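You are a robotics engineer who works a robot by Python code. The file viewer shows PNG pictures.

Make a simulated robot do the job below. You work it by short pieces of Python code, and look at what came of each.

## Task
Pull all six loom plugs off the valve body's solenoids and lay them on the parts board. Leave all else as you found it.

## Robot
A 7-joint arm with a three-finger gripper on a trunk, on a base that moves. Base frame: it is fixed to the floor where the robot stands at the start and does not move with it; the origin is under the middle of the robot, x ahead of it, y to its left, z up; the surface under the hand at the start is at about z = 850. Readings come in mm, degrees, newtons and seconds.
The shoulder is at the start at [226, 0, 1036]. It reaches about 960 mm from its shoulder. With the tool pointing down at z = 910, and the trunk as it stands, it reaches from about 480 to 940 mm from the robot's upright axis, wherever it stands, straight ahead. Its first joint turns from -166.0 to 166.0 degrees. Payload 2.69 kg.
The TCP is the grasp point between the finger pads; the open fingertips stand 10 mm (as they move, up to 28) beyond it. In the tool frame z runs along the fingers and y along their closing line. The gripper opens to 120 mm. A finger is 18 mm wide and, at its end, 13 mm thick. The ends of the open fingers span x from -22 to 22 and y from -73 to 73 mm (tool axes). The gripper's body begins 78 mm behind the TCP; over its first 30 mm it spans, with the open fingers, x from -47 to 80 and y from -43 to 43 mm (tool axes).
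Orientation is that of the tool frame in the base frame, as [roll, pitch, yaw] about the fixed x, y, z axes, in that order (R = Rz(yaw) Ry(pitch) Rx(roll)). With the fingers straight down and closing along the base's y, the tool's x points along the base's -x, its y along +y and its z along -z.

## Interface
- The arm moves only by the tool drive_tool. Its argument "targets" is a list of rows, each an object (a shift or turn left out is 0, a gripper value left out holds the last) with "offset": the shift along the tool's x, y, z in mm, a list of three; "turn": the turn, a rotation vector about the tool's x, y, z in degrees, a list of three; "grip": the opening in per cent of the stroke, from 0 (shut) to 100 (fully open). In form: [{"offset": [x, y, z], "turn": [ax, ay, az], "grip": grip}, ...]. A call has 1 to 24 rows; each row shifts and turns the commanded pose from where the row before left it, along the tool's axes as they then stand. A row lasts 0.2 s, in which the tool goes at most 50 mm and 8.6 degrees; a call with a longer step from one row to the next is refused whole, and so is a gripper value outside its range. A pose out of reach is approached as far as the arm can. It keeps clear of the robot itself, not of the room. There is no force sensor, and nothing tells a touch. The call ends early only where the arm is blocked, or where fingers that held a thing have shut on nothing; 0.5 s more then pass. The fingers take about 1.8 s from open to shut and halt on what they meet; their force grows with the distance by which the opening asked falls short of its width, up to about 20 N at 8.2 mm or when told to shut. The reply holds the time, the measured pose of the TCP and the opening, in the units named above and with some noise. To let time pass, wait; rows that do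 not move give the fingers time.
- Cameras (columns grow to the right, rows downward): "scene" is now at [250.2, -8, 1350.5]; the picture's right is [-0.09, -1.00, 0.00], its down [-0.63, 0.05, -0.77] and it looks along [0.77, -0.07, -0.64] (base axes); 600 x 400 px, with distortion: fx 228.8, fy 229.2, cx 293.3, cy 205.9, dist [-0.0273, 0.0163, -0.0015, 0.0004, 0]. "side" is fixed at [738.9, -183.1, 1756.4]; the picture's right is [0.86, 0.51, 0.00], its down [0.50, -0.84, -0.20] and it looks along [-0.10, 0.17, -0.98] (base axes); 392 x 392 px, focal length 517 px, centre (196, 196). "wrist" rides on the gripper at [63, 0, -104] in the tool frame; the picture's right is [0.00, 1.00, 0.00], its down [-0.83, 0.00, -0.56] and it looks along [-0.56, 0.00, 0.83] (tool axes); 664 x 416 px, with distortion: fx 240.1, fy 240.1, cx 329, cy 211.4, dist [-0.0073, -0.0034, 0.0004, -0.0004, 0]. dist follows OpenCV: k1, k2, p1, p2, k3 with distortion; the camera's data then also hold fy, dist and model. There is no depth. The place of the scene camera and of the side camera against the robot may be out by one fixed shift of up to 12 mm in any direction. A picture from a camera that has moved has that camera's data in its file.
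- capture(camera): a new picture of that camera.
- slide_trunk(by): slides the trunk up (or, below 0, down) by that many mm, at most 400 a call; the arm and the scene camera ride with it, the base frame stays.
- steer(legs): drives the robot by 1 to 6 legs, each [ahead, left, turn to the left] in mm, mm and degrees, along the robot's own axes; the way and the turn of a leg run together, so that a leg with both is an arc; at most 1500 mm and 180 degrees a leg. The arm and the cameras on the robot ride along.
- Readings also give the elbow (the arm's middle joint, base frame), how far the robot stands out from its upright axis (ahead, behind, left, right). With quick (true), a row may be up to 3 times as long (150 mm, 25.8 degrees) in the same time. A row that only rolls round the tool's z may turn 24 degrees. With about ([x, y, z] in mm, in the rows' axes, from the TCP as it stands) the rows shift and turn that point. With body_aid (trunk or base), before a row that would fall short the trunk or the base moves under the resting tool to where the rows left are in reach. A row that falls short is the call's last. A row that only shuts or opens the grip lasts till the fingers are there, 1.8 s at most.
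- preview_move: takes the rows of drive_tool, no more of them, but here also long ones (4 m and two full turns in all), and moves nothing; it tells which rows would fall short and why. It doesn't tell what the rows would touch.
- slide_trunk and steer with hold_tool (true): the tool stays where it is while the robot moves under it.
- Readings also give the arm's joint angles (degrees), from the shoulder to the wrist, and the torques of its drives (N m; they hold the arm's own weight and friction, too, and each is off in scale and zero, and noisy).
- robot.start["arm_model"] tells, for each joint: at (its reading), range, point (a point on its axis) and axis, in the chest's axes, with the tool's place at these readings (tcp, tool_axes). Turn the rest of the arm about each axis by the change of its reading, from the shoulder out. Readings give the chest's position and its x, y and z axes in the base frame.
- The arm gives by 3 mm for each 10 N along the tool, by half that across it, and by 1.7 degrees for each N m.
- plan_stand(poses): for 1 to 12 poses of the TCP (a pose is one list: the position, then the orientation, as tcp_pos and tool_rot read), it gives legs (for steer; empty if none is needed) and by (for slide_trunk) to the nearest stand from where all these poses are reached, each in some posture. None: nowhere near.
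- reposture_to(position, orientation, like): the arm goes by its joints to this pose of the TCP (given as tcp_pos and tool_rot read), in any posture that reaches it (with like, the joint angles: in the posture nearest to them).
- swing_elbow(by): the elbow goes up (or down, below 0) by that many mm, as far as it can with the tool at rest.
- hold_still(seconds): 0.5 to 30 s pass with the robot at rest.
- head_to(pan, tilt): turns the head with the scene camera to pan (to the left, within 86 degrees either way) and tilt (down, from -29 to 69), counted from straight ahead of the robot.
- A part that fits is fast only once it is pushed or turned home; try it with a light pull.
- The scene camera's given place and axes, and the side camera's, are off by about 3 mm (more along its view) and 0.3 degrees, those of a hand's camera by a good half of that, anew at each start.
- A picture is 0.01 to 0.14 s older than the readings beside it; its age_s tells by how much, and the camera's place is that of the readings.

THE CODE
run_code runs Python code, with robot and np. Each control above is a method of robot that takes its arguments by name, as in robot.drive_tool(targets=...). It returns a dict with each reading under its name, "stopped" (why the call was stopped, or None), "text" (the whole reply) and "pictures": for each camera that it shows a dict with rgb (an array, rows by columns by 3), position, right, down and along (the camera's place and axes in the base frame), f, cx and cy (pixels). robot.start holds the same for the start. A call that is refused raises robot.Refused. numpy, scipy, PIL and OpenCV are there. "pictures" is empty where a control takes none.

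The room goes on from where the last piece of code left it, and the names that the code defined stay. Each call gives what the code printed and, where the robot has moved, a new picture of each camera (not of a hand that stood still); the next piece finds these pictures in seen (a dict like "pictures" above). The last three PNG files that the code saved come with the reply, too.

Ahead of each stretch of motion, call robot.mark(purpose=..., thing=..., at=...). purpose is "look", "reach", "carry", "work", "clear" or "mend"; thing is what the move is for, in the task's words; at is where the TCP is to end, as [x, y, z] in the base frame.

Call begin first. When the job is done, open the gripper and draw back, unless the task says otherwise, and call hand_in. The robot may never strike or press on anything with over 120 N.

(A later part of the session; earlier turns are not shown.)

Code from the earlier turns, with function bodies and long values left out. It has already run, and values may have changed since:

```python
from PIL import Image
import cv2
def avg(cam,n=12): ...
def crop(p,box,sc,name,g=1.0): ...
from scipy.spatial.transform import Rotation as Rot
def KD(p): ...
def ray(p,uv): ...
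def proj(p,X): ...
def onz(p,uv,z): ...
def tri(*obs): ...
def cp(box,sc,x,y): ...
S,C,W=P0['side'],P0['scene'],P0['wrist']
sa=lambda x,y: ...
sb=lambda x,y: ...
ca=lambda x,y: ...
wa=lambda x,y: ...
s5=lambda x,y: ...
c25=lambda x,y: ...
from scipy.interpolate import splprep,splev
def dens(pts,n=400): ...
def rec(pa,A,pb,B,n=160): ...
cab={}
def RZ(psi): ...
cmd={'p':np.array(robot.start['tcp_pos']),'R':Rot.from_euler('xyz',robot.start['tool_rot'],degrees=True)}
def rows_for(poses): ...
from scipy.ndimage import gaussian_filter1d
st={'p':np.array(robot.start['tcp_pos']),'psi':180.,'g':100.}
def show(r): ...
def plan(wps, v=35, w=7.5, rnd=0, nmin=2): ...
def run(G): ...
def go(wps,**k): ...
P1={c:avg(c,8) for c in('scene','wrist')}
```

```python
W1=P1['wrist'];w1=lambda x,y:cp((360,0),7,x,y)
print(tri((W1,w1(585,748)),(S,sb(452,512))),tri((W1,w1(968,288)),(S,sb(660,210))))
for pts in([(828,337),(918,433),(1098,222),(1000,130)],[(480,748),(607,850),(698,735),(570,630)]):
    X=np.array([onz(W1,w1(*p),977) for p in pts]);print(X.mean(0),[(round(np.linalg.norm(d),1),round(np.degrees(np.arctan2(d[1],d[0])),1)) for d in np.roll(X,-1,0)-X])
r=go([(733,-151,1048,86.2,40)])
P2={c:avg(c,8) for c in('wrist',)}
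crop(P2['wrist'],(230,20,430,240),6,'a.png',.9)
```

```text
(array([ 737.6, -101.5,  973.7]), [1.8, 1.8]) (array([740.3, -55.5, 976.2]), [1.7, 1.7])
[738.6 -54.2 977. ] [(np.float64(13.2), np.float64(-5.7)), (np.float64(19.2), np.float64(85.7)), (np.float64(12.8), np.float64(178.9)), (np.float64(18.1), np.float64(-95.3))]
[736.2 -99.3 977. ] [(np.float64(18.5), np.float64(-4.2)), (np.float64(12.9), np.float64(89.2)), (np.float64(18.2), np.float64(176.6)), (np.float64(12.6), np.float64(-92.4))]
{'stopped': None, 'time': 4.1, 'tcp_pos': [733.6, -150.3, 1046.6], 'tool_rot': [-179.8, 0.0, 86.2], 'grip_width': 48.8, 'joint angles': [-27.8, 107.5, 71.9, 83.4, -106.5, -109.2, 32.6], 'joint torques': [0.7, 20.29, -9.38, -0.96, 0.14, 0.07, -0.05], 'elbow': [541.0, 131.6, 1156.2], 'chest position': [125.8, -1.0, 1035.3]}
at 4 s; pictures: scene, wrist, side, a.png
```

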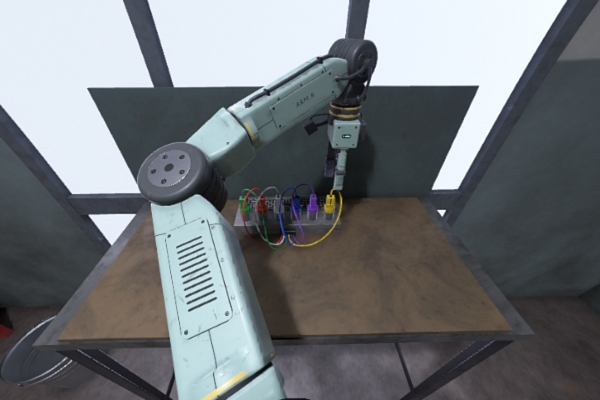

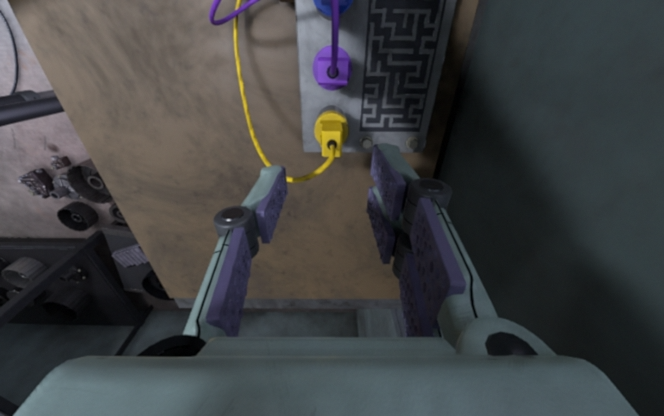

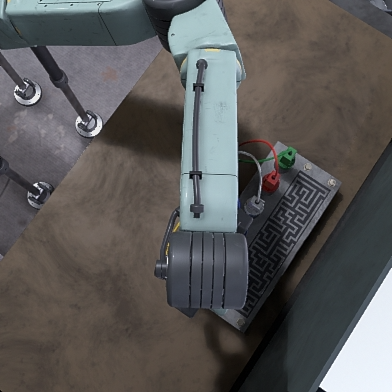

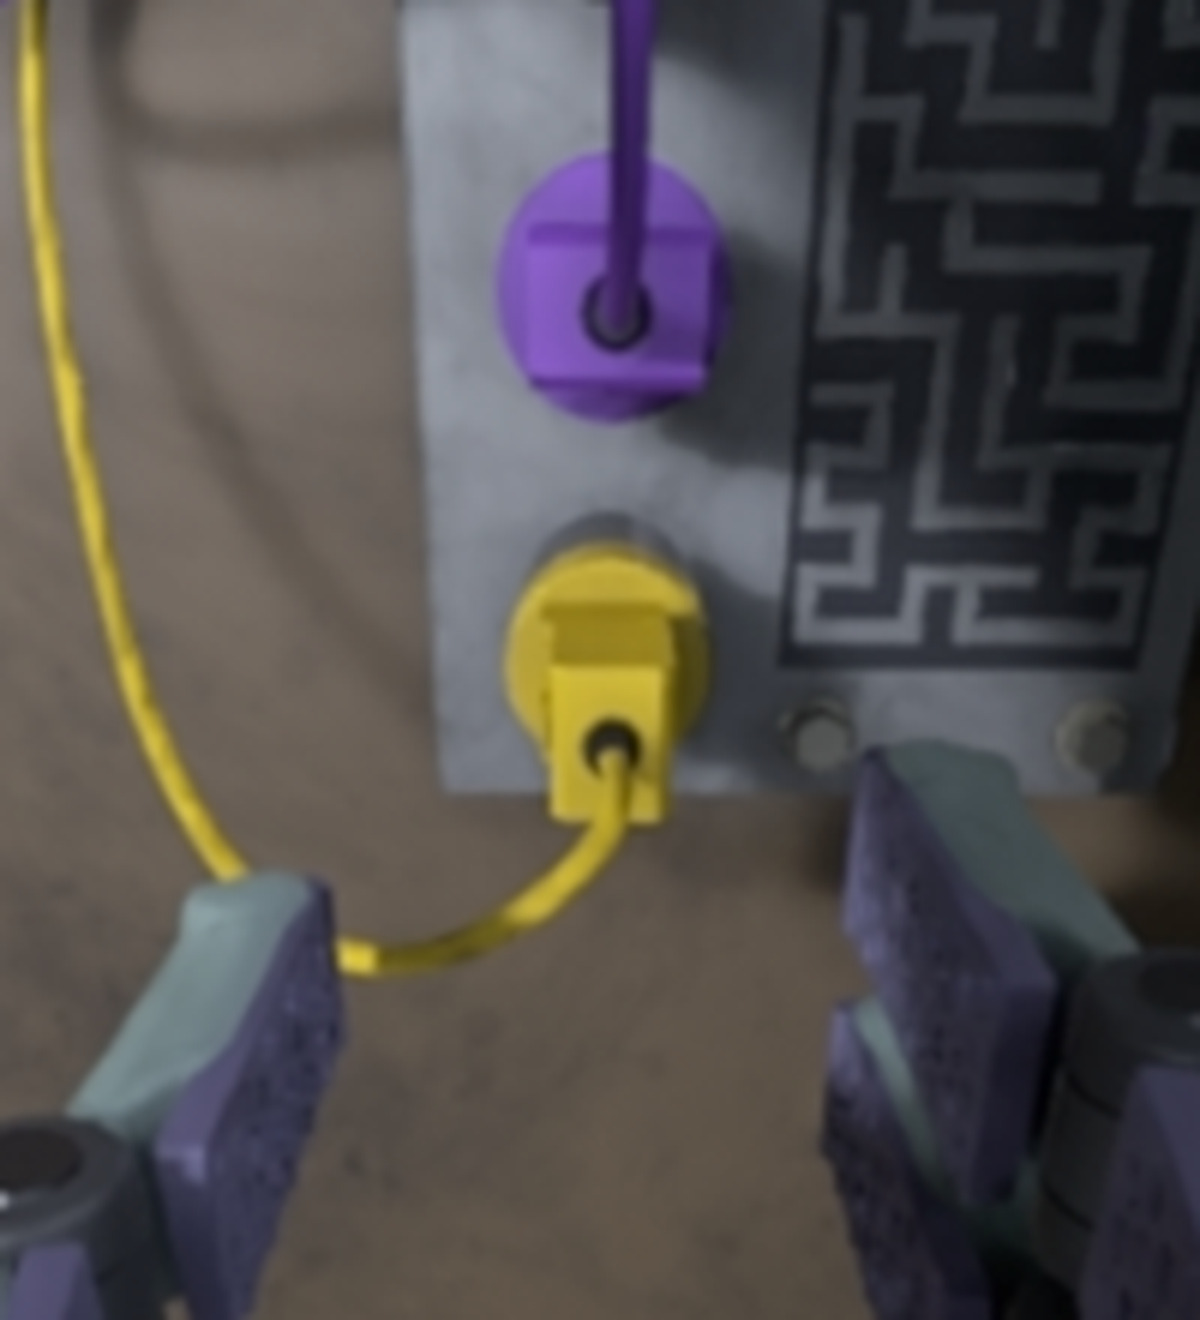

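```python
W2=P2['wrist'];w2=lambda x,y:cp((230,20),6,x,y)
print('purple',tri((W1,w1(585,748)),(W2,w2(616,313))))
for a,b in[((480,748),(528,382)),((607,850),(706,384)),((698,735),(713,238)),((570,630),(527,240))]: print(tri((W1,w1(*a)),(W2,w2(*b))))
def zon(p,uv,xy):
    o,d=ray(p,uv);t=((np.array(xy[:2])-o[:2])@d[:2])/(d[:2]@d[:2]);return o+t*d
for zt in(972,975):
    c=onz(W1,w1(828,337),zt);print(zt,c,zon(W1,w1(722,352),c),zon(W1,w1(688,342),c-[2,2,0]),zon(W1,w1(665,352),c-[2,2,0]))
    X=np.array([onz(W2,w2(*p),zt) for p in[(552,667),(668,667),(663,823),(552,822)]]);print(X.mean(0),[(round(np.linalg.norm(d),1),round(np.degrees(np.arctan2(d[1],d[0])),1)) for d in np.roll(X,-1,0)-X])
print('body corner',tri((W2,w2(442,792)),(W1,cp((0,0),2.4,827,345))))
# fingertips in tool frame
Rm=Rot.from_euler('xyz',r['tool_rot'],degrees=True);Tp=np.array(r['tcp_pos'])
def tool_y(p,uv,y):
    o,d=ray(p,uv);o=Rm.inv().apply(o-Tp);d=Rm.inv().apply(d);return o+d*(y-o[1])/d[1]
print(Rm.inv().apply(W2['position']-Tp),Rm.inv().apply(W2['along'])*100)
for uv,y in[((330,882),-24.4),((345,1020),-24.4),((200,1160),-24.4),((863,760),24.4),((843,930),24.4),((835,1010),24.4),((822,1145),24.4),((1040,985),24.4)]: print(uv,tool_y(W2,w2(*uv),y))
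```

```text
purple (array([738.3, -99.2, 972.4]), [0.5, 0.5])
(array([ 728.2, -104.8,  973.7]), [0.2, 0.2])
(array([ 747.7, -106.2,  972.3]), [0.1, 0.1])
(array([748.9, -92.7, 970.3]), [0.2, 0.2])
(array([729.2, -91.7, 972.4]), [0.3, 0.3])
972 [733.5 -61.5 972. ] [734.  -62.5 951.2] [731.2 -63.  948.9] [731.6 -63.8 943.8]
[ 734.6 -146.4  972. ] [(np.float64(14.3), np.float64(-3.5)), (np.float64(20.0), np.float64(-93.9)), (np.float64(14.5), np.float64(176.0)), (np.float64(19.9), np.float64(85.4))]
975 [732.2 -62.3 975. ] [732.7 -63.2 954.6] [729.9 -63.8 952.4] [730.3 -64.5 947.4]
[ 734.6 -145.4  975. ] [(np.float64(14.0), np.float64(-3.5)), (np.float64(19.7), np.float64(-93.9)), (np.float64(14.2), np.float64(176.0)), (np.float64(19.6), np.float64(85.4))]
body corner (array([ 703.1, -175.5,  902.2]), [0.1, 0.1])
[  63.2   -0.7 -105.3] [-55.8   0.2  83. ]
(330, 882) [ 11.3 -24.4  15. ]
(345, 1020) [ -2.8 -24.4  15.1]
(200, 1160) [ 14.3 -24.4 -33.7]
(863, 760) [18.5 24.4 27.2]
(843, 930) [ 0.6 24.4 28.1]
(835, 1010) [-8.3 24.4 27.7]
(822, 1145) [-24.7  24.4  26.8]
(1040, 985) [ 25.9  24.4 -32.8]
at 4 s; pictures: none, as the robot has not moved
```

```python
r=go([(734,-146.7,1025,86.2,36),(734,-146.7,984,86.2,32)],v=22,rnd=5)
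P3={c:avg(c,8) for c in('wrist','scene')}
crop(P3['wrist'],(250,100,410,290),7,'a.png',.9)
crop(P3['scene'],(290,160,370,240),12,'b.png',.7)
```

```text
{'stopped': None, 'time': 5.5, 'tcp_pos': [736.3, -146.0, 983.1], 'tool_rot': [-179.9, 0.0, 86.2], 'grip_width': 39.3, 'joint angles': [-30.6, 104.5, 77.4, 89.5, -104.8, -102.3, 31.7], 'joint torques': [-0.03, 18.91, -9.95, -1.3, 0.04, -0.03, -0.02], 'elbow': [542.7, 146.7, 1129.3], 'chest position': [125.7, -1.0, 1035.0]}
at 6 s; pictures: scene, wrist, side, a.png, b.png
```

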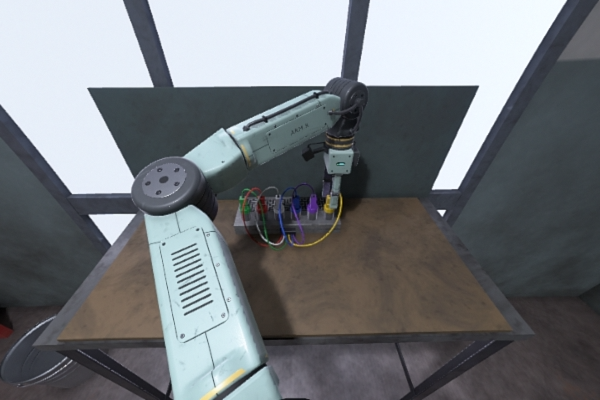

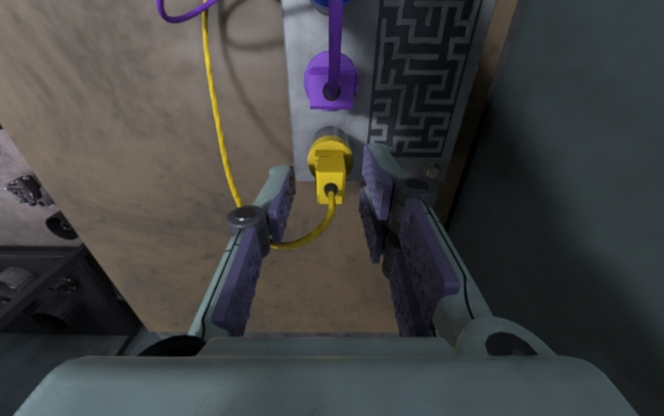

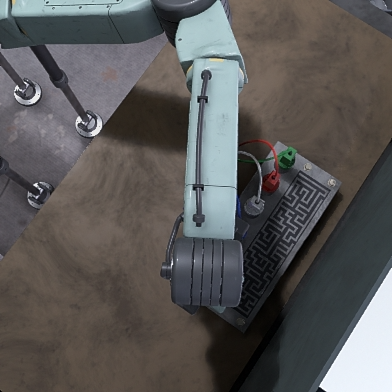

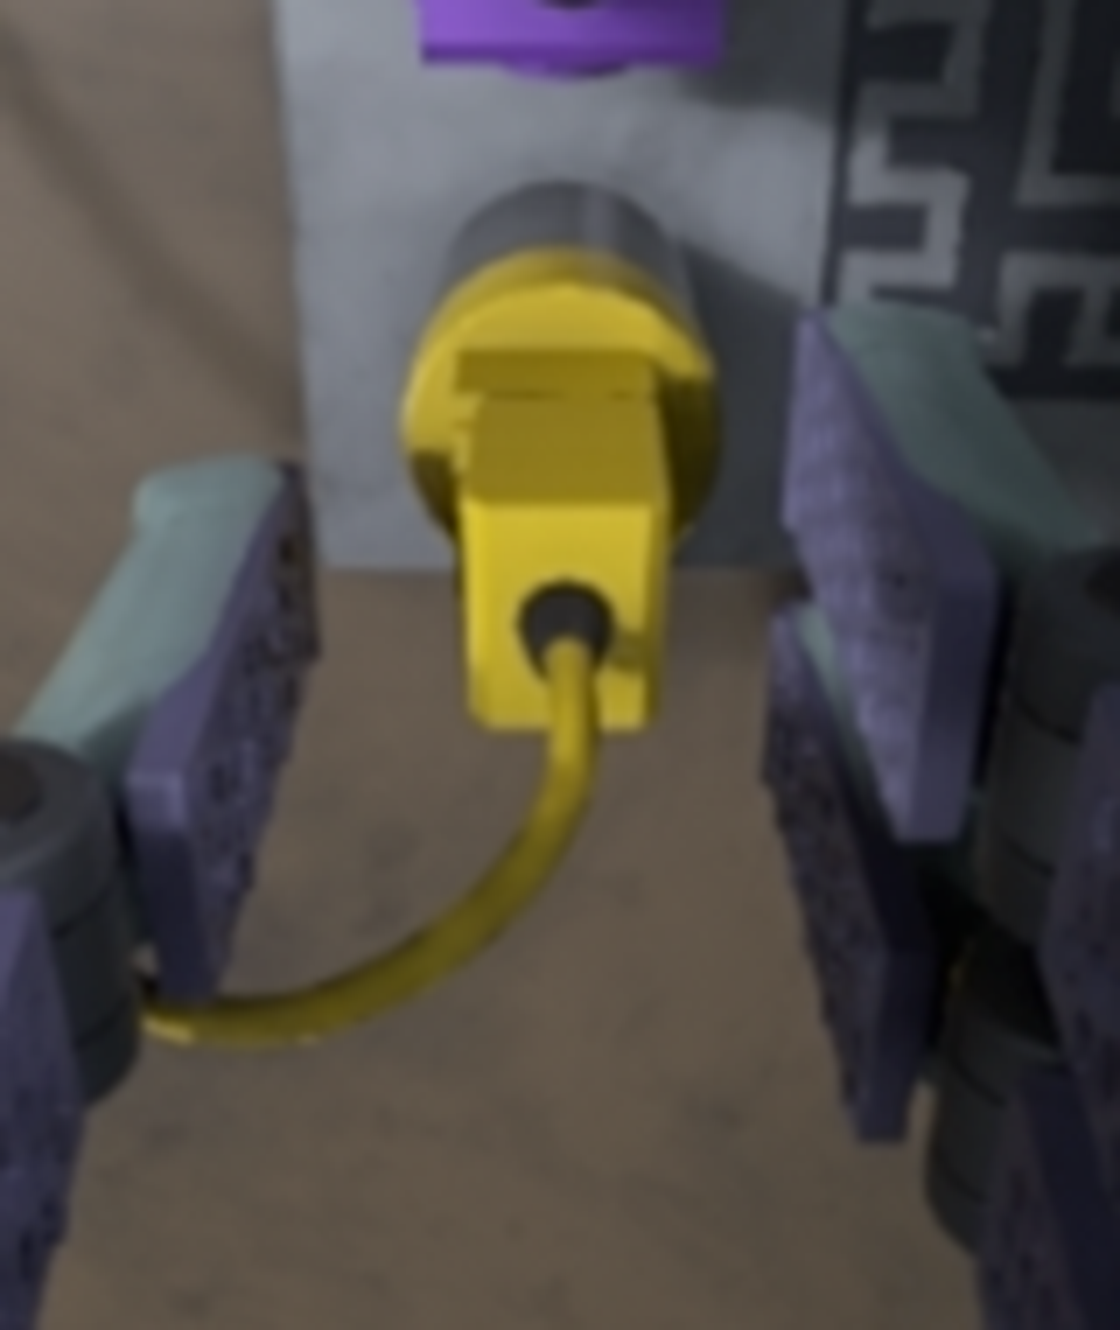

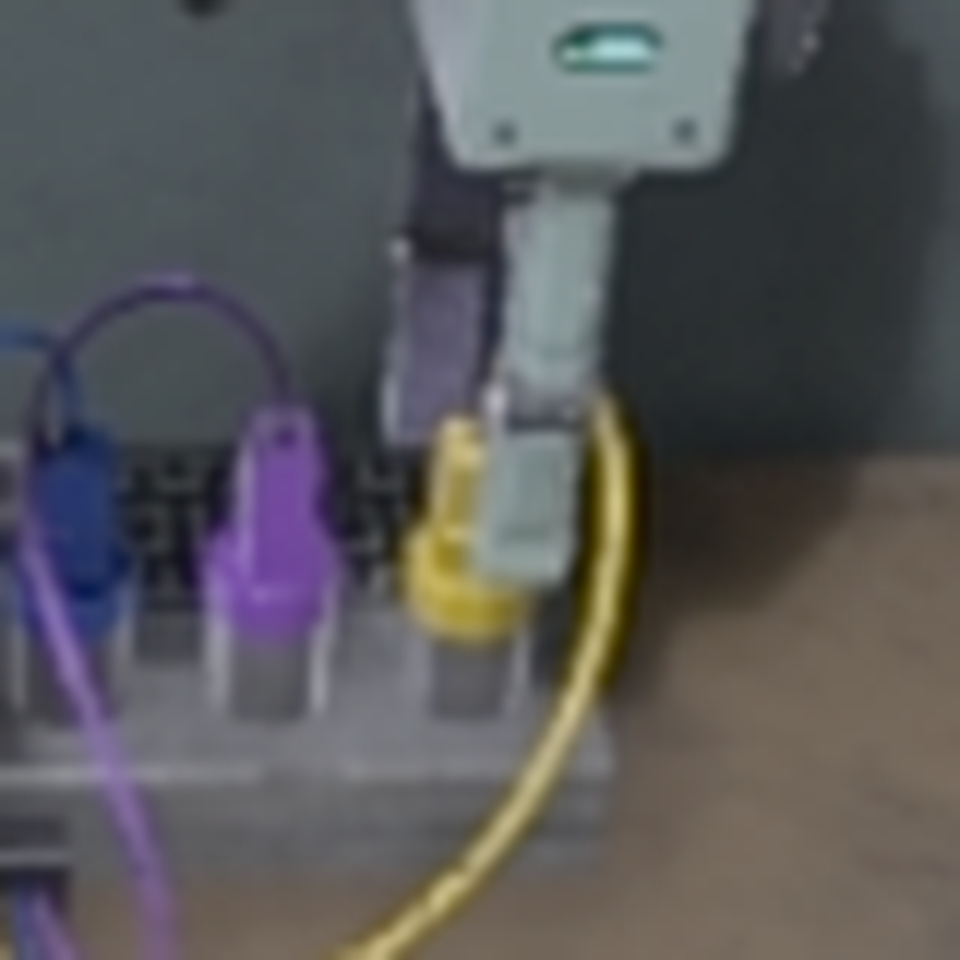

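```python
W3=P3['wrist'];w3=lambda x,y:cp((250,100),7,x,y)
Rm=Rot.from_euler('xyz',r['tool_rot'],degrees=True);Tp=np.array(r['tcp_pos'])
print(W2['position'],W3['position'],Rm.inv().apply(W3['position']-Tp))
for a,b in[((552,667),(462,503)),((668,667),(670,503)),((663,823),(658,728)),((552,822),(472,728)),((545,603),(458,350)),((442,792),(320,568))]:
    X,e=tri((W2,w2(*a)),(W3,w3(*b)));print(X,e,Rm.inv().apply(X-Tp))
print(tri((W2,w2(616,313)),(W3,(331.5,92))),tri((W1,w1(585,748)),(W3,(331.5,92))))
for zt in(970,972,975):
    X=np.array([onz(W3,w3(*p),zt) for p in[(462,503),(670,503),(658,728),(472,728)]]);print(X.mean(0),Rm.inv().apply(X.mean(0)-Tp),[(round(np.linalg.norm(d),1),round(np.degrees(np.arctan2(d[1],d[0])),1)) for d in np.roll(X,-1,0)-X], zon(W3,w3(565,395),X[:2].mean(0)), zon(W3,w3(565,350),X[:2].mean(0)))
```

```text
[ 737.5  -87.2 1151.9] [ 739.4  -84.9 1088.8] [  61.2   -1.1 -105.7]
[ 729.  -134.4  978.1] [0.5, 0.5] [11.1 -8.   5. ]
[ 743.1 -134.4  980.7] [1.0, 1.0] [12.   6.   2.4]
[ 741.9 -154.6  977.8] [0.9, 0.9] [-8.2  6.2  5.3]
[ 727.6 -154.1  976.8] [0.7, 0.7] [-8.7 -8.1  6.3]
[ 727.  -134.6  945.2] [0.5, 0.5] [ 10.8 -10.   37.9]
[ 703.7 -175.8  902.3] [0.6, 0.6] [-31.9 -30.4  80.9]
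(array([738.8, -97.5, 991. ]), [0.7, 0.7]) (array([739.3, -99.9, 970.8]), [0.3, 0.3])
[ 736.  -148.8  970. ] [-2.8 -0.1 13.1] [(np.float64(15.9), np.float64(-3.6)), (np.float64(20.3), np.float64(-94.3)), (np.float64(15.5), np.float64(176.4)), (np.float64(20.3), np.float64(86.9))] [ 736.6 -138.7  947.3] [ 736.6 -138.7  935.8]
[ 736.  -147.7  972. ] [-1.7 -0.2 11.1] [(np.float64(15.7), np.float64(-3.6)), (np.float64(20.0), np.float64(-94.3)), (np.float64(15.2), np.float64(176.4)), (np.float64(20.0), np.float64(86.9))] [ 736.7 -137.8  949.7] [ 736.7 -137.8  938.4]
[ 736.1 -146.1  975. ] [-0.1 -0.2  8.1] [(np.float64(15.3), np.float64(-3.6)), (np.float64(19.5), np.float64(-94.3)), (np.float64(14.8), np.float64(176.4)), (np.float64(19.5), np.float64(86.9))] [ 736.7 -136.4  953.3] [ 736.8 -136.4  942.2]
at 6 s; pictures: none, as the robot has not moved
```

```python
def grip(g,extra=0):
    r=robot.drive_tool(targets=[{'grip':g}]+[{'offset':[0,0,0]}]*extra);st['g']=float(g);show(r);return r
r=grip(0)
Pa=avg('wrist',3)
robot.mark(purpose='work',thing='yellow loom plug',at=[734.5,-146.7,1012])
r=go([(734.5,-146.7,1012,86.2,0)],v=6)
Pb=avg('wrist',4)
def pair(ps,box,sc,name,g=.9):
    ims=[np.array(Image.fromarray((255*(p['rgb']/255.)**g).astype(np.uint8)).crop(box).resize((int((box[2]-box[0])*sc),int((box[3]-box[1])*sc)),Image.LANCZOS)) for p in ps]
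    Image.fromarray(np.hstack(ims)).save(name)
pair([Pa,Pb],(270,90,390,270),6,'a.png')
```

```text
{'stopped': None, 'time': 6.5, 'tcp_pos': [736.3, -147.1, 984.0], 'tool_rot': [179.9, 0.1, 86.1], 'grip_width': 15.4, 'joint angles': [-30.5, 104.5, 77.4, 89.4, -104.7, -102.2, 31.7], 'joint torques': [0.28, 18.83, -9.41, -0.28, -0.53, -0.4, -0.08], 'elbow': [541.9, 146.5, 1135.6], 'chest position': [125.9, -1.0, 1035.0]}
{'stopped': None, 'time': 8.2, 'tcp_pos': [736.1, -147.7, 1010.7], 'tool_rot': [-179.9, 0.1, 86.1], 'grip_width': 15.4, 'joint angles': [-29.7, 106.2, 75.3, 87.0, -106.0, -104.9, 32.4], 'joint torques': [0.02, 19.51, -9.54, -1.19, 0.04, 0.05, -0.04], 'elbow': [541.0, 140.9, 1145.9], 'chest position': [125.7, -1.0, 1035.0]}
at 8 s; pictures: scene, wrist, side, a.png
```

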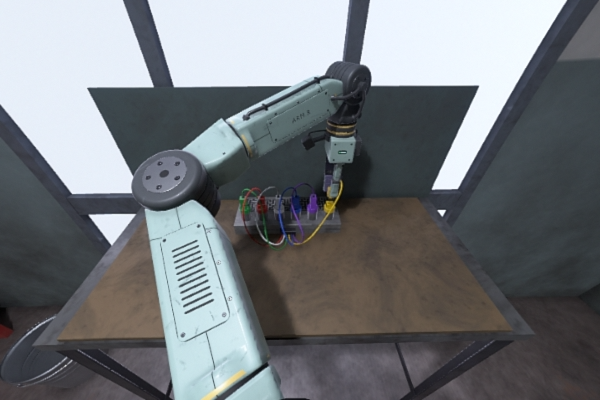

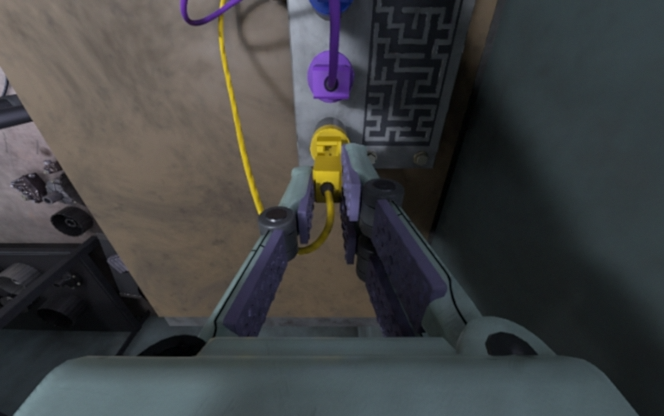

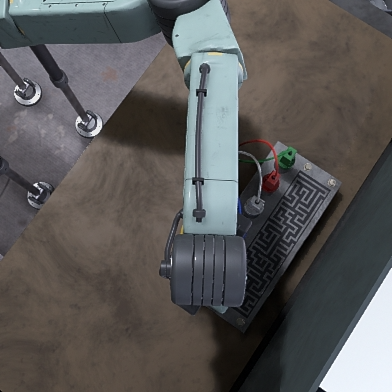

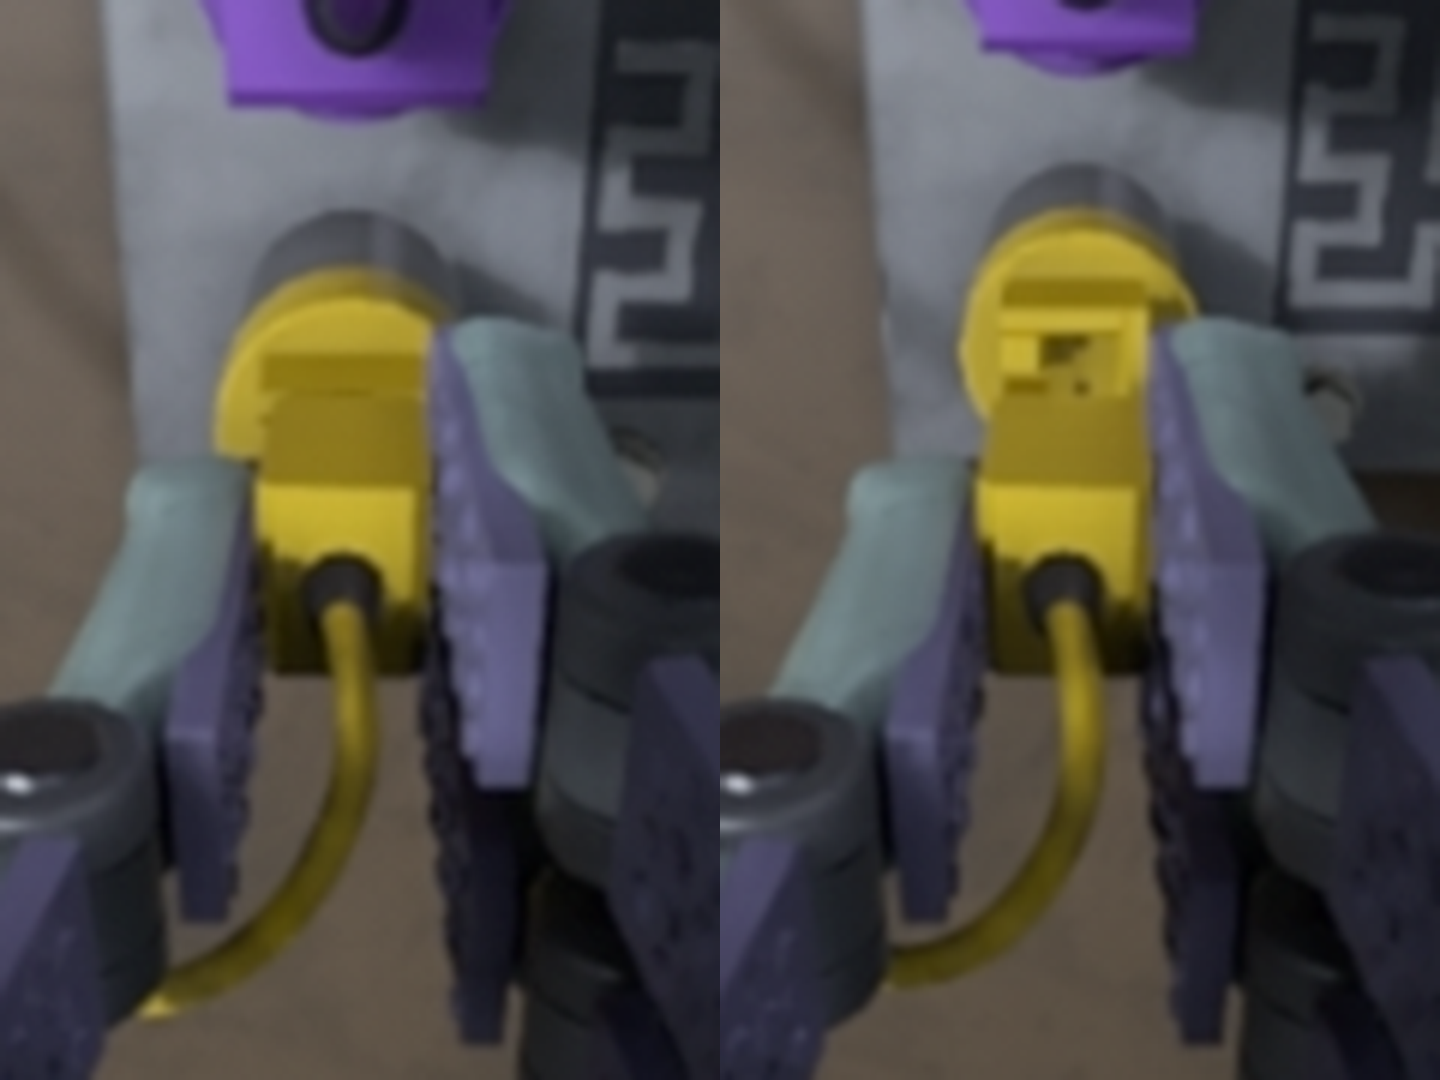

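```python
Pc=avg('scene',10);crop(Pc,(295,150,365,230),12,'a.png',.7)
def ortho(p,x0,x1,y0,y1,z,res=1.5):
    xs=np.arange(x1,x0,-res);ys=np.arange(y1,y0,-res);X,Y=np.meshgrid(xs,ys,indexing='ij')
    uv=proj(p,np.stack([X.ravel(),Y.ravel(),np.full(X.size,z)],1)).reshape(*X.shape,2).astype(np.float32)
    return cv2.remap(p.get('f32',p['rgb']).astype(np.float32),uv[...,0],uv[...,1],cv2.INTER_CUBIC)
def hp(a):
    g=np.log(a.mean(2)+5);return cv2.GaussianBlur(g,(0,0),1)-cv2.GaussianBlur(g,(0,0),4)
for A,B,box in[(W1,W2,(470,600,-300,-120)),(W,W2,(460,600,-300,-150)),(W,W1,(460,620,-300,-170)),(W,W3,(500,610,-250,-120))]:
    out=[]
    for z in range(840,872,2):
        a=hp(ortho(A,*box,z));b=hp(ortho(B,*box,z));out.append((round(float(np.corrcoef(a.ravel(),b.ravel())[0,1]),2),z))
    print(sorted(out)[-3:])
print(zon(C,ca(964,580),[702.2,-180.9]),zon(W,wa(218,275),[703,-176]))
```

```text
code12:8: RuntimeWarning: invalid value encountered in log
  g=np.log(a.mean(2)+5);return cv2.GaussianBlur(g,(0,0),1)-cv2.GaussianBlur(g,(0,0),4)
[(nan, 866), (nan, 868), (nan, 870)]
[(0.07, 870), (0.1, 866), (0.11, 868)]
[(0.15, 870), (0.2, 866), (0.2, 868)]
[(0.27, 864), (0.47, 868), (0.51, 866)]
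[ 701.5 -182.8  869.1] [ 703.2 -177.2  870.5]
at 11 s; pictures: a.png
```

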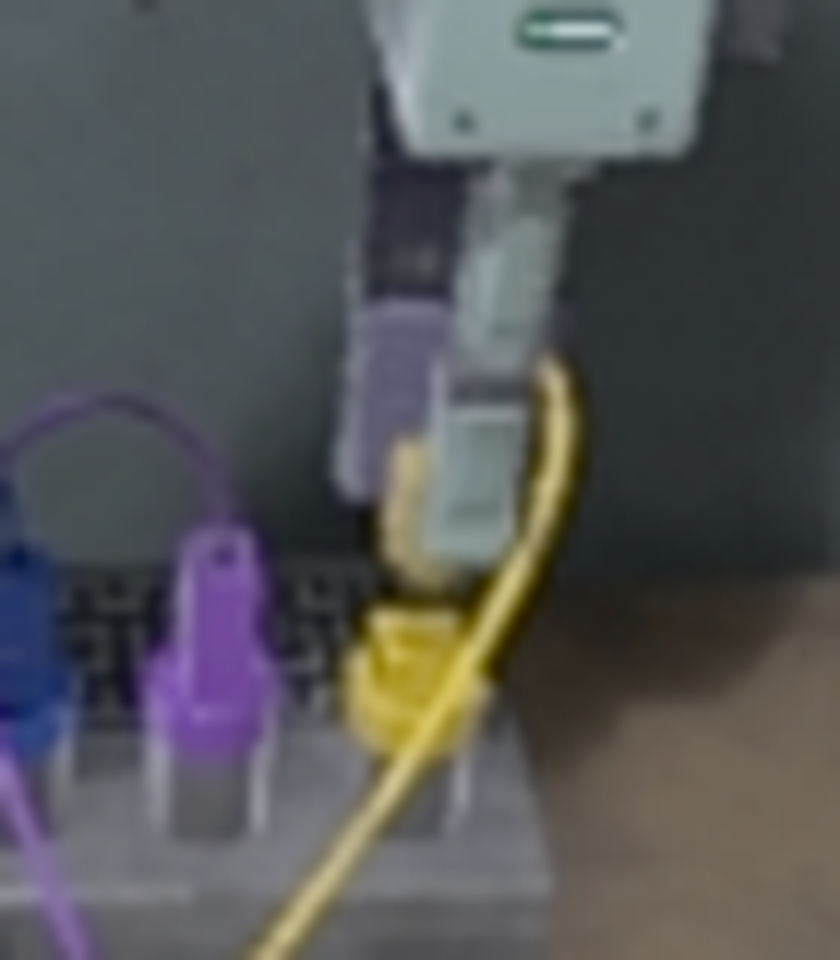

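```python
robot.mark(purpose='carry',thing='yellow loom plug',at=[625,-204,912])
r=go([(680,-180,1012,76,0),(625,-204,960,62,0),(625,-204,913,62,0)],v=26,rnd=14)
Pd={c:avg(c,4) for c in('wrist','scene')}
crop(Pd['wrist'],(250,90,410,280),6,'a.png',.8)
u=proj(Pd['scene'],[625,-204,890])[0].astype(int);crop(Pd['scene'],(u[0]-70,u[1]-50,u[0]+40,u[1]+35),10,'b.png',.6)
```

```text
{'stopped': None, 'time': 13.0, 'tcp_pos': [627.4, -202.4, 911.7], 'tool_rot': [179.9, 0.0, 61.9], 'grip_width': 15.4, 'joint angles': [-29.9, 98.2, 78.6, 111.7, -101.8, -97.5, 34.6], 'joint torques': [0.07, 16.22, -9.8, -1.45, 0.11, -0.01, -0.11], 'elbow': [552.9, 147.1, 1093.5], 'chest position': [125.7, -1.0, 1035.5]}
at 13 s; pictures: scene, wrist, side, a.png, b.png
```

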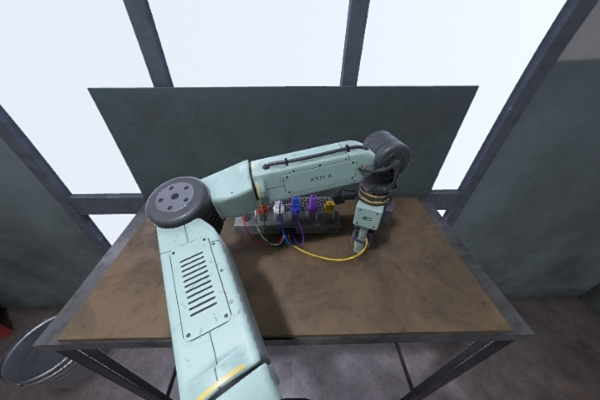

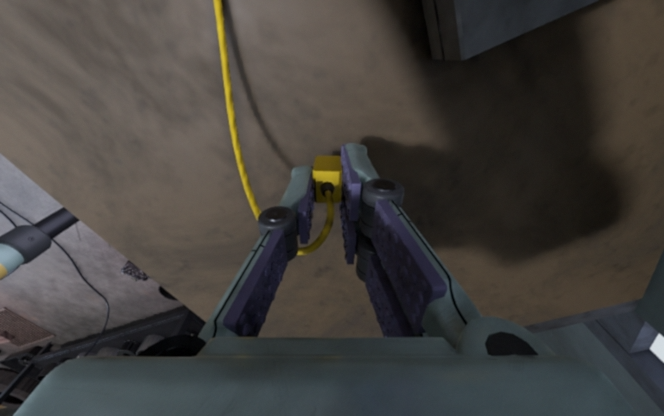

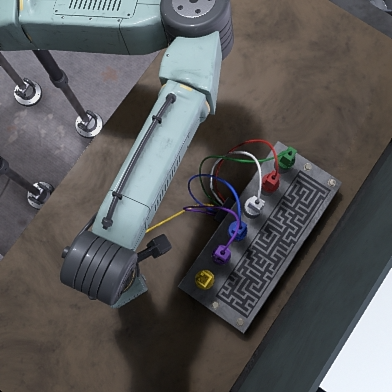

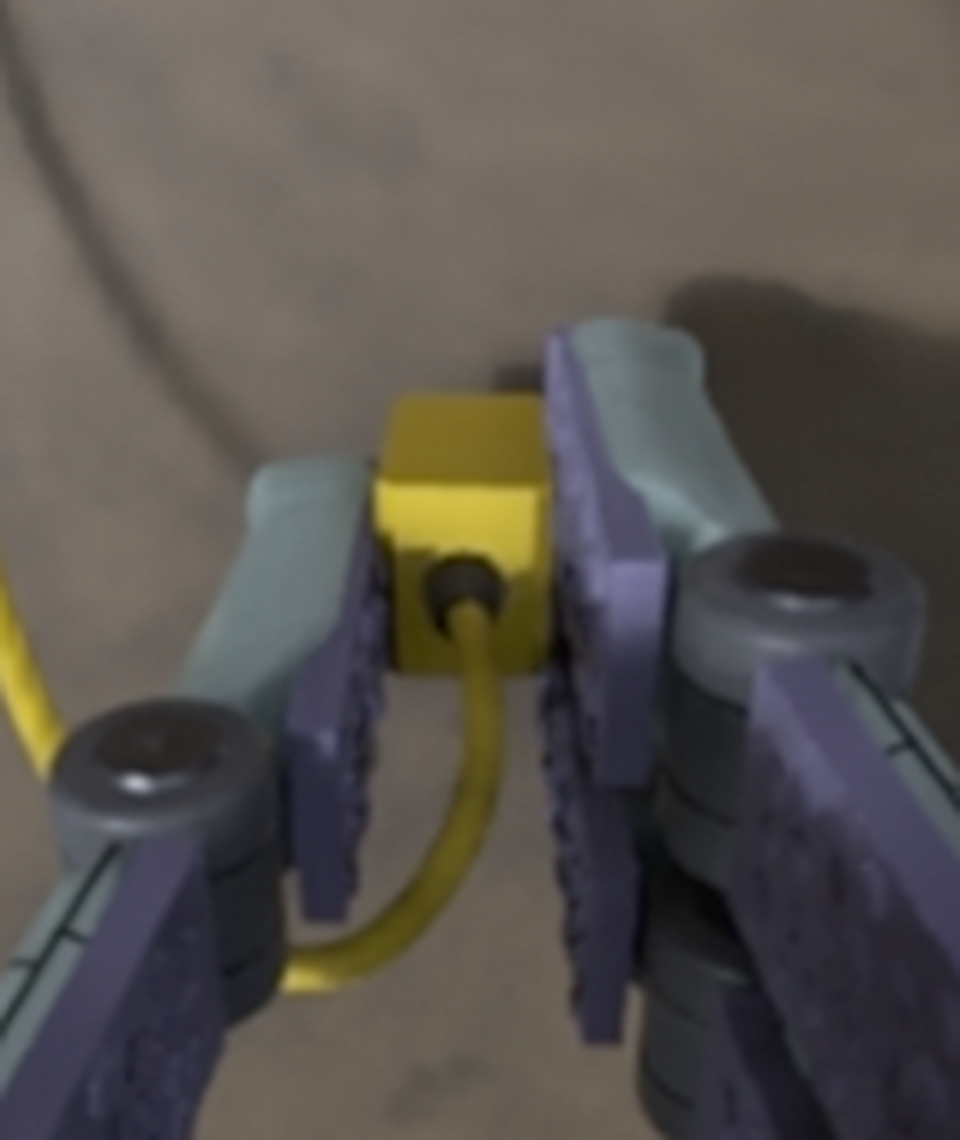

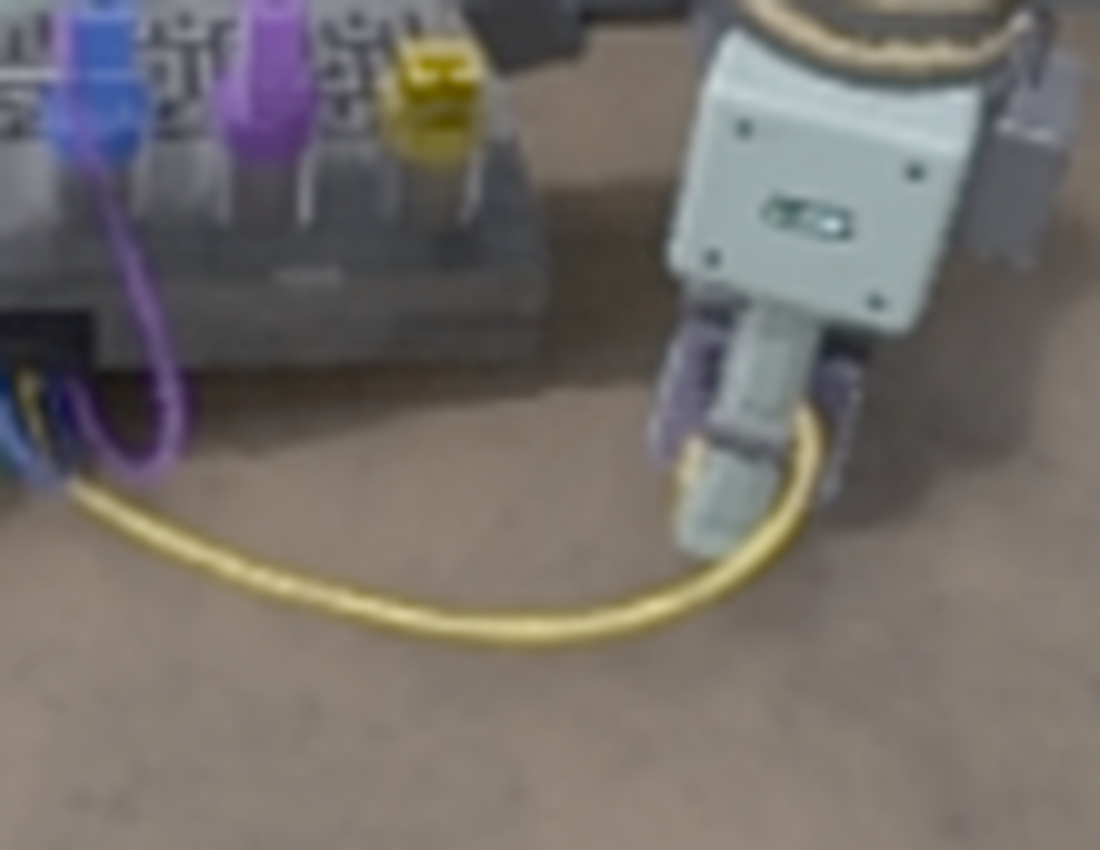

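```python
W4=Pd['wrist'];crop(W4,(400,0,520,80),9,'a.png',.5)
def hp(a):
    g=np.log(np.maximum(a.mean(2),0)+5);return cv2.GaussianBlur(g,(0,0),1)-cv2.GaussianBlur(g,(0,0),4)
for A,B,box in[(W3,W4,(520,590,-170,-100)),(W1,W4,(520,590,-190,-100)),(W,W4,(520,590,-200,-110))]:
    out=[]
    for z in range(850,880,1):
        a=hp(ortho(A,*box,z,1));b=hp(ortho(B,*box,z,1));out.append((round(float(np.corrcoef(np.clip(a,-.02,.02).ravel(),np.clip(b,-.02,.02).ravel())[0,1]),2),z))
    print(sorted(out)[-3:])
c=tri((W4,(461,59)),(W3,w3(320,568)));print(c,zon(W4,(432,58),c[0]))
```

```text
[(0.79, 873), (0.81, 871), (0.81, 872)]
[(0.25, 863), (0.26, 861), (0.26, 862)]
[(0.37, 865), (0.38, 867), (0.42, 866)]
(array([ 703.4, -174.9,  900.7]), [1.9, 1.9]) [ 703.8 -174.2  863. ]
at 13 s; pictures: a.png
```

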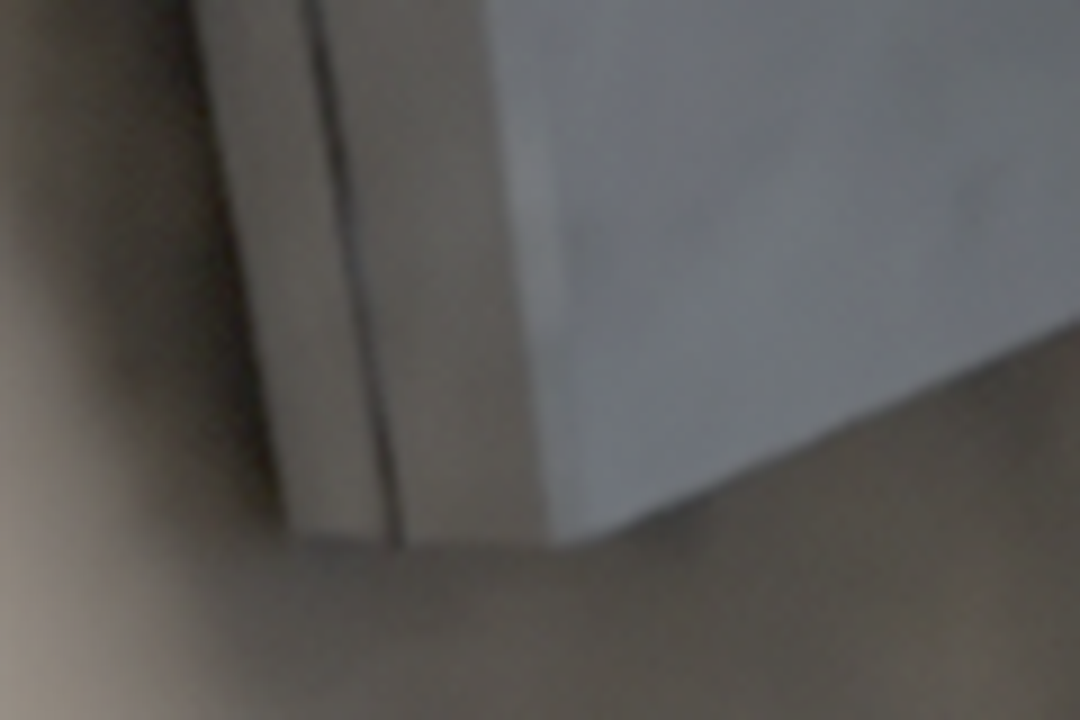

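```python
robot.mark(purpose='carry',thing='yellow loom plug',at=[625,-204,906])
r=go([(625,-204,907,62,0)],v=8)
Pa=avg('wrist',2)
robot.mark(purpose='clear',thing='yellow loom plug',at=[640,-190,1000])
r=grip(40)
Pb=avg('wrist',2)
pair([Pa,Pb],(250,90,410,270),5,'a.png')
```

```text
{'stopped': None, 'time': 14.1, 'tcp_pos': [626.3, -203.7, 904.9], 'tool_rot': [179.8, 0.0, 61.9], 'grip_width': 15.4, 'joint angles': [-30.0, 98.2, 79.7, 112.2, -101.5, -96.4, 34.4], 'joint torques': [0.26, 16.02, -9.29, -1.12, -0.02, 0.07, 0.07], 'elbow': [552.9, 147.1, 1093.5], 'chest position': [125.7, -1.0, 1035.9]}
{'stopped': None, 'time': 15.2, 'tcp_pos': [626.3, -203.7, 904.9], 'tool_rot': [179.8, 0.0, 61.9], 'grip_width': 48.6, 'joint angles': [-30.0, 98.2, 79.6, 112.2, -101.5, -96.4, 34.4], 'joint torques': [0.01, 16.72, -9.15, -1.0, 0.14, -0.06, -0.01], 'elbow': [552.9, 147.1, 1093.5], 'chest position': [125.7, -1.0, 1035.8]}
at 15 s; pictures: scene, wrist, side, a.png
```

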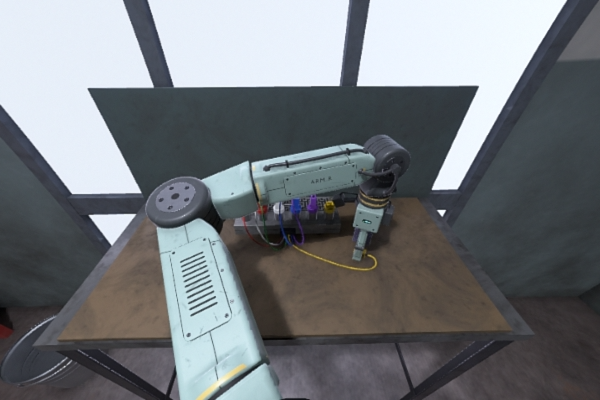

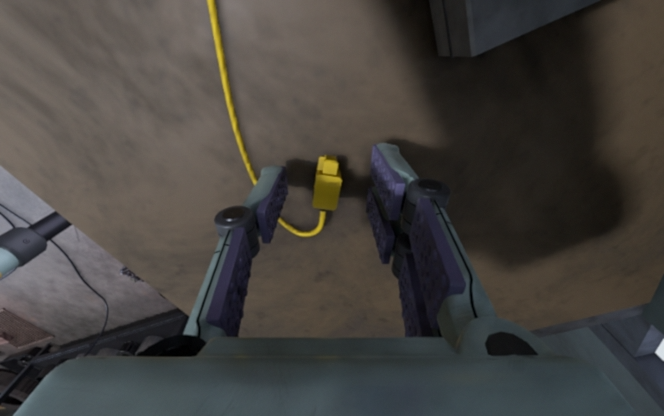

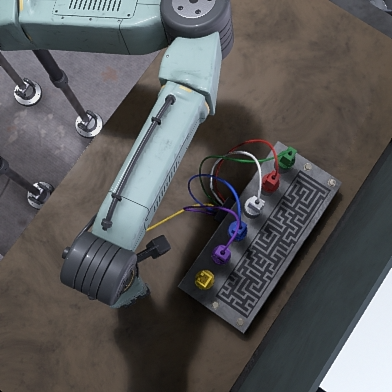

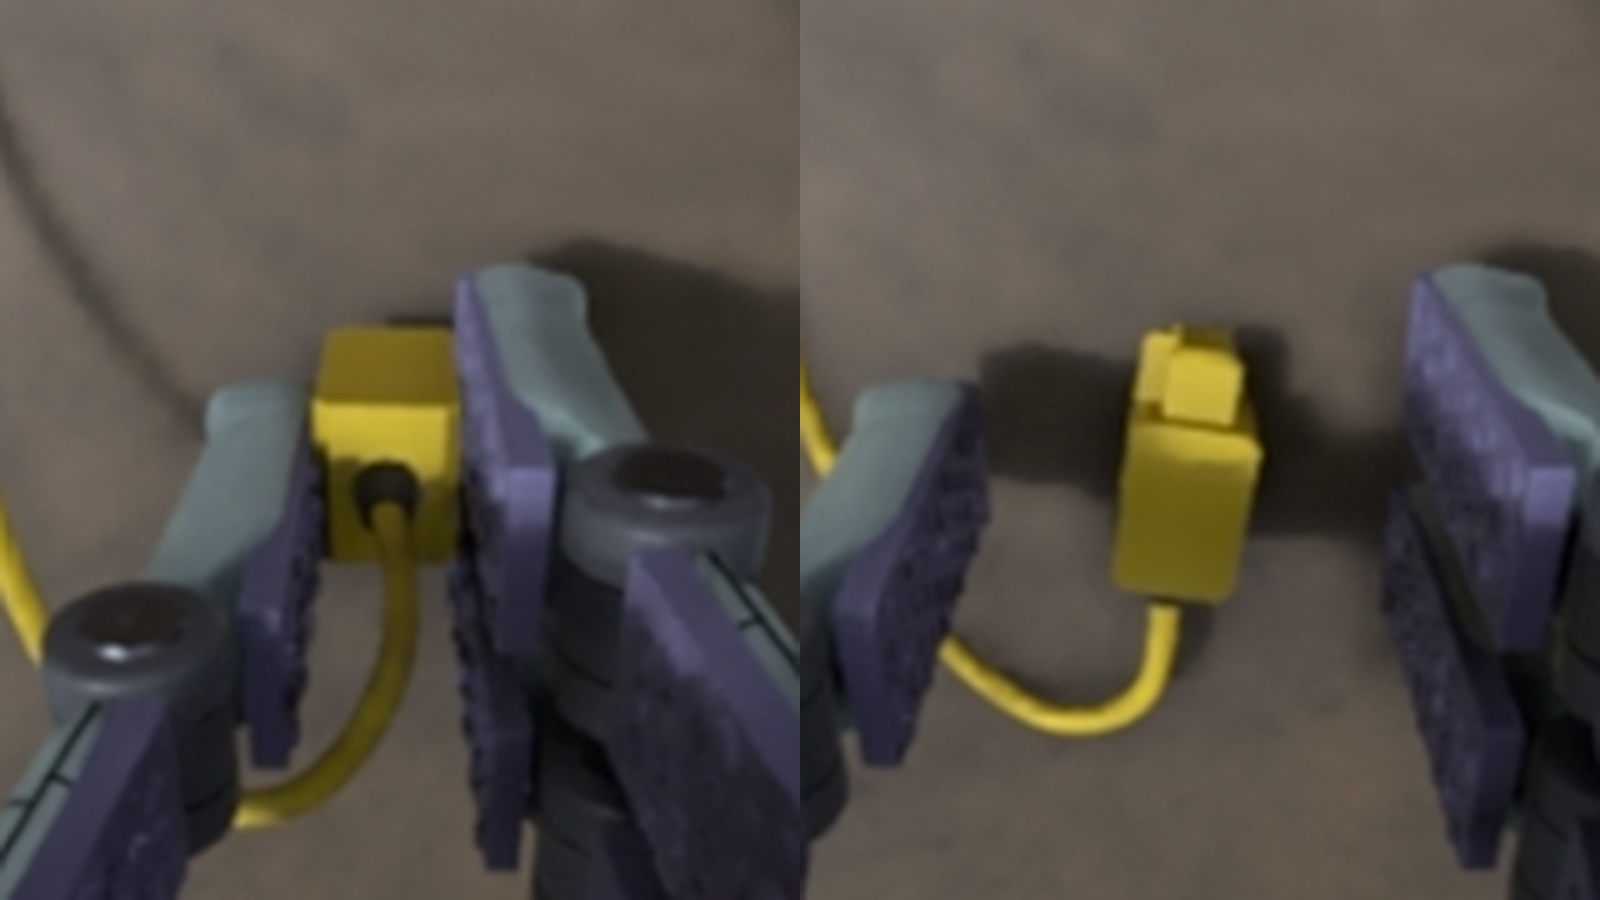

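```python
robot.mark(purpose='reach',thing='purple loom plug',at=[739,-98,980])
r=go([(627,-203,975,64,40),(735,-150,1022,86.2,36),(737.5,-98,1012,86.2,34),(737.5,-98,984,86.2,34)],v=30,rnd=10)
def look(name='a.png',n=4):
    p=avg('wrist',n);crop(p,(250,100,410,290),7,name,.75);return p
W5=look()
```

```text
{'stopped': None, 'time': 17.7, 'tcp_pos': [739.0, -97.2, 980.7], 'tool_rot': [-179.9, 0.1, 85.8], 'grip_width': 40.9, 'joint angles': [-36.7, 103.2, 76.1, 91.5, -104.1, -103.2, 35.9], 'joint torques': [0.35, 18.9, -9.3, -1.01, 0.14, 0.12, -0.04], 'elbow': [527.7, 180.8, 1127.2], 'chest position': [125.7, -1.0, 1035.2]}
at 18 s; pictures: scene, wrist, side, a.png
```

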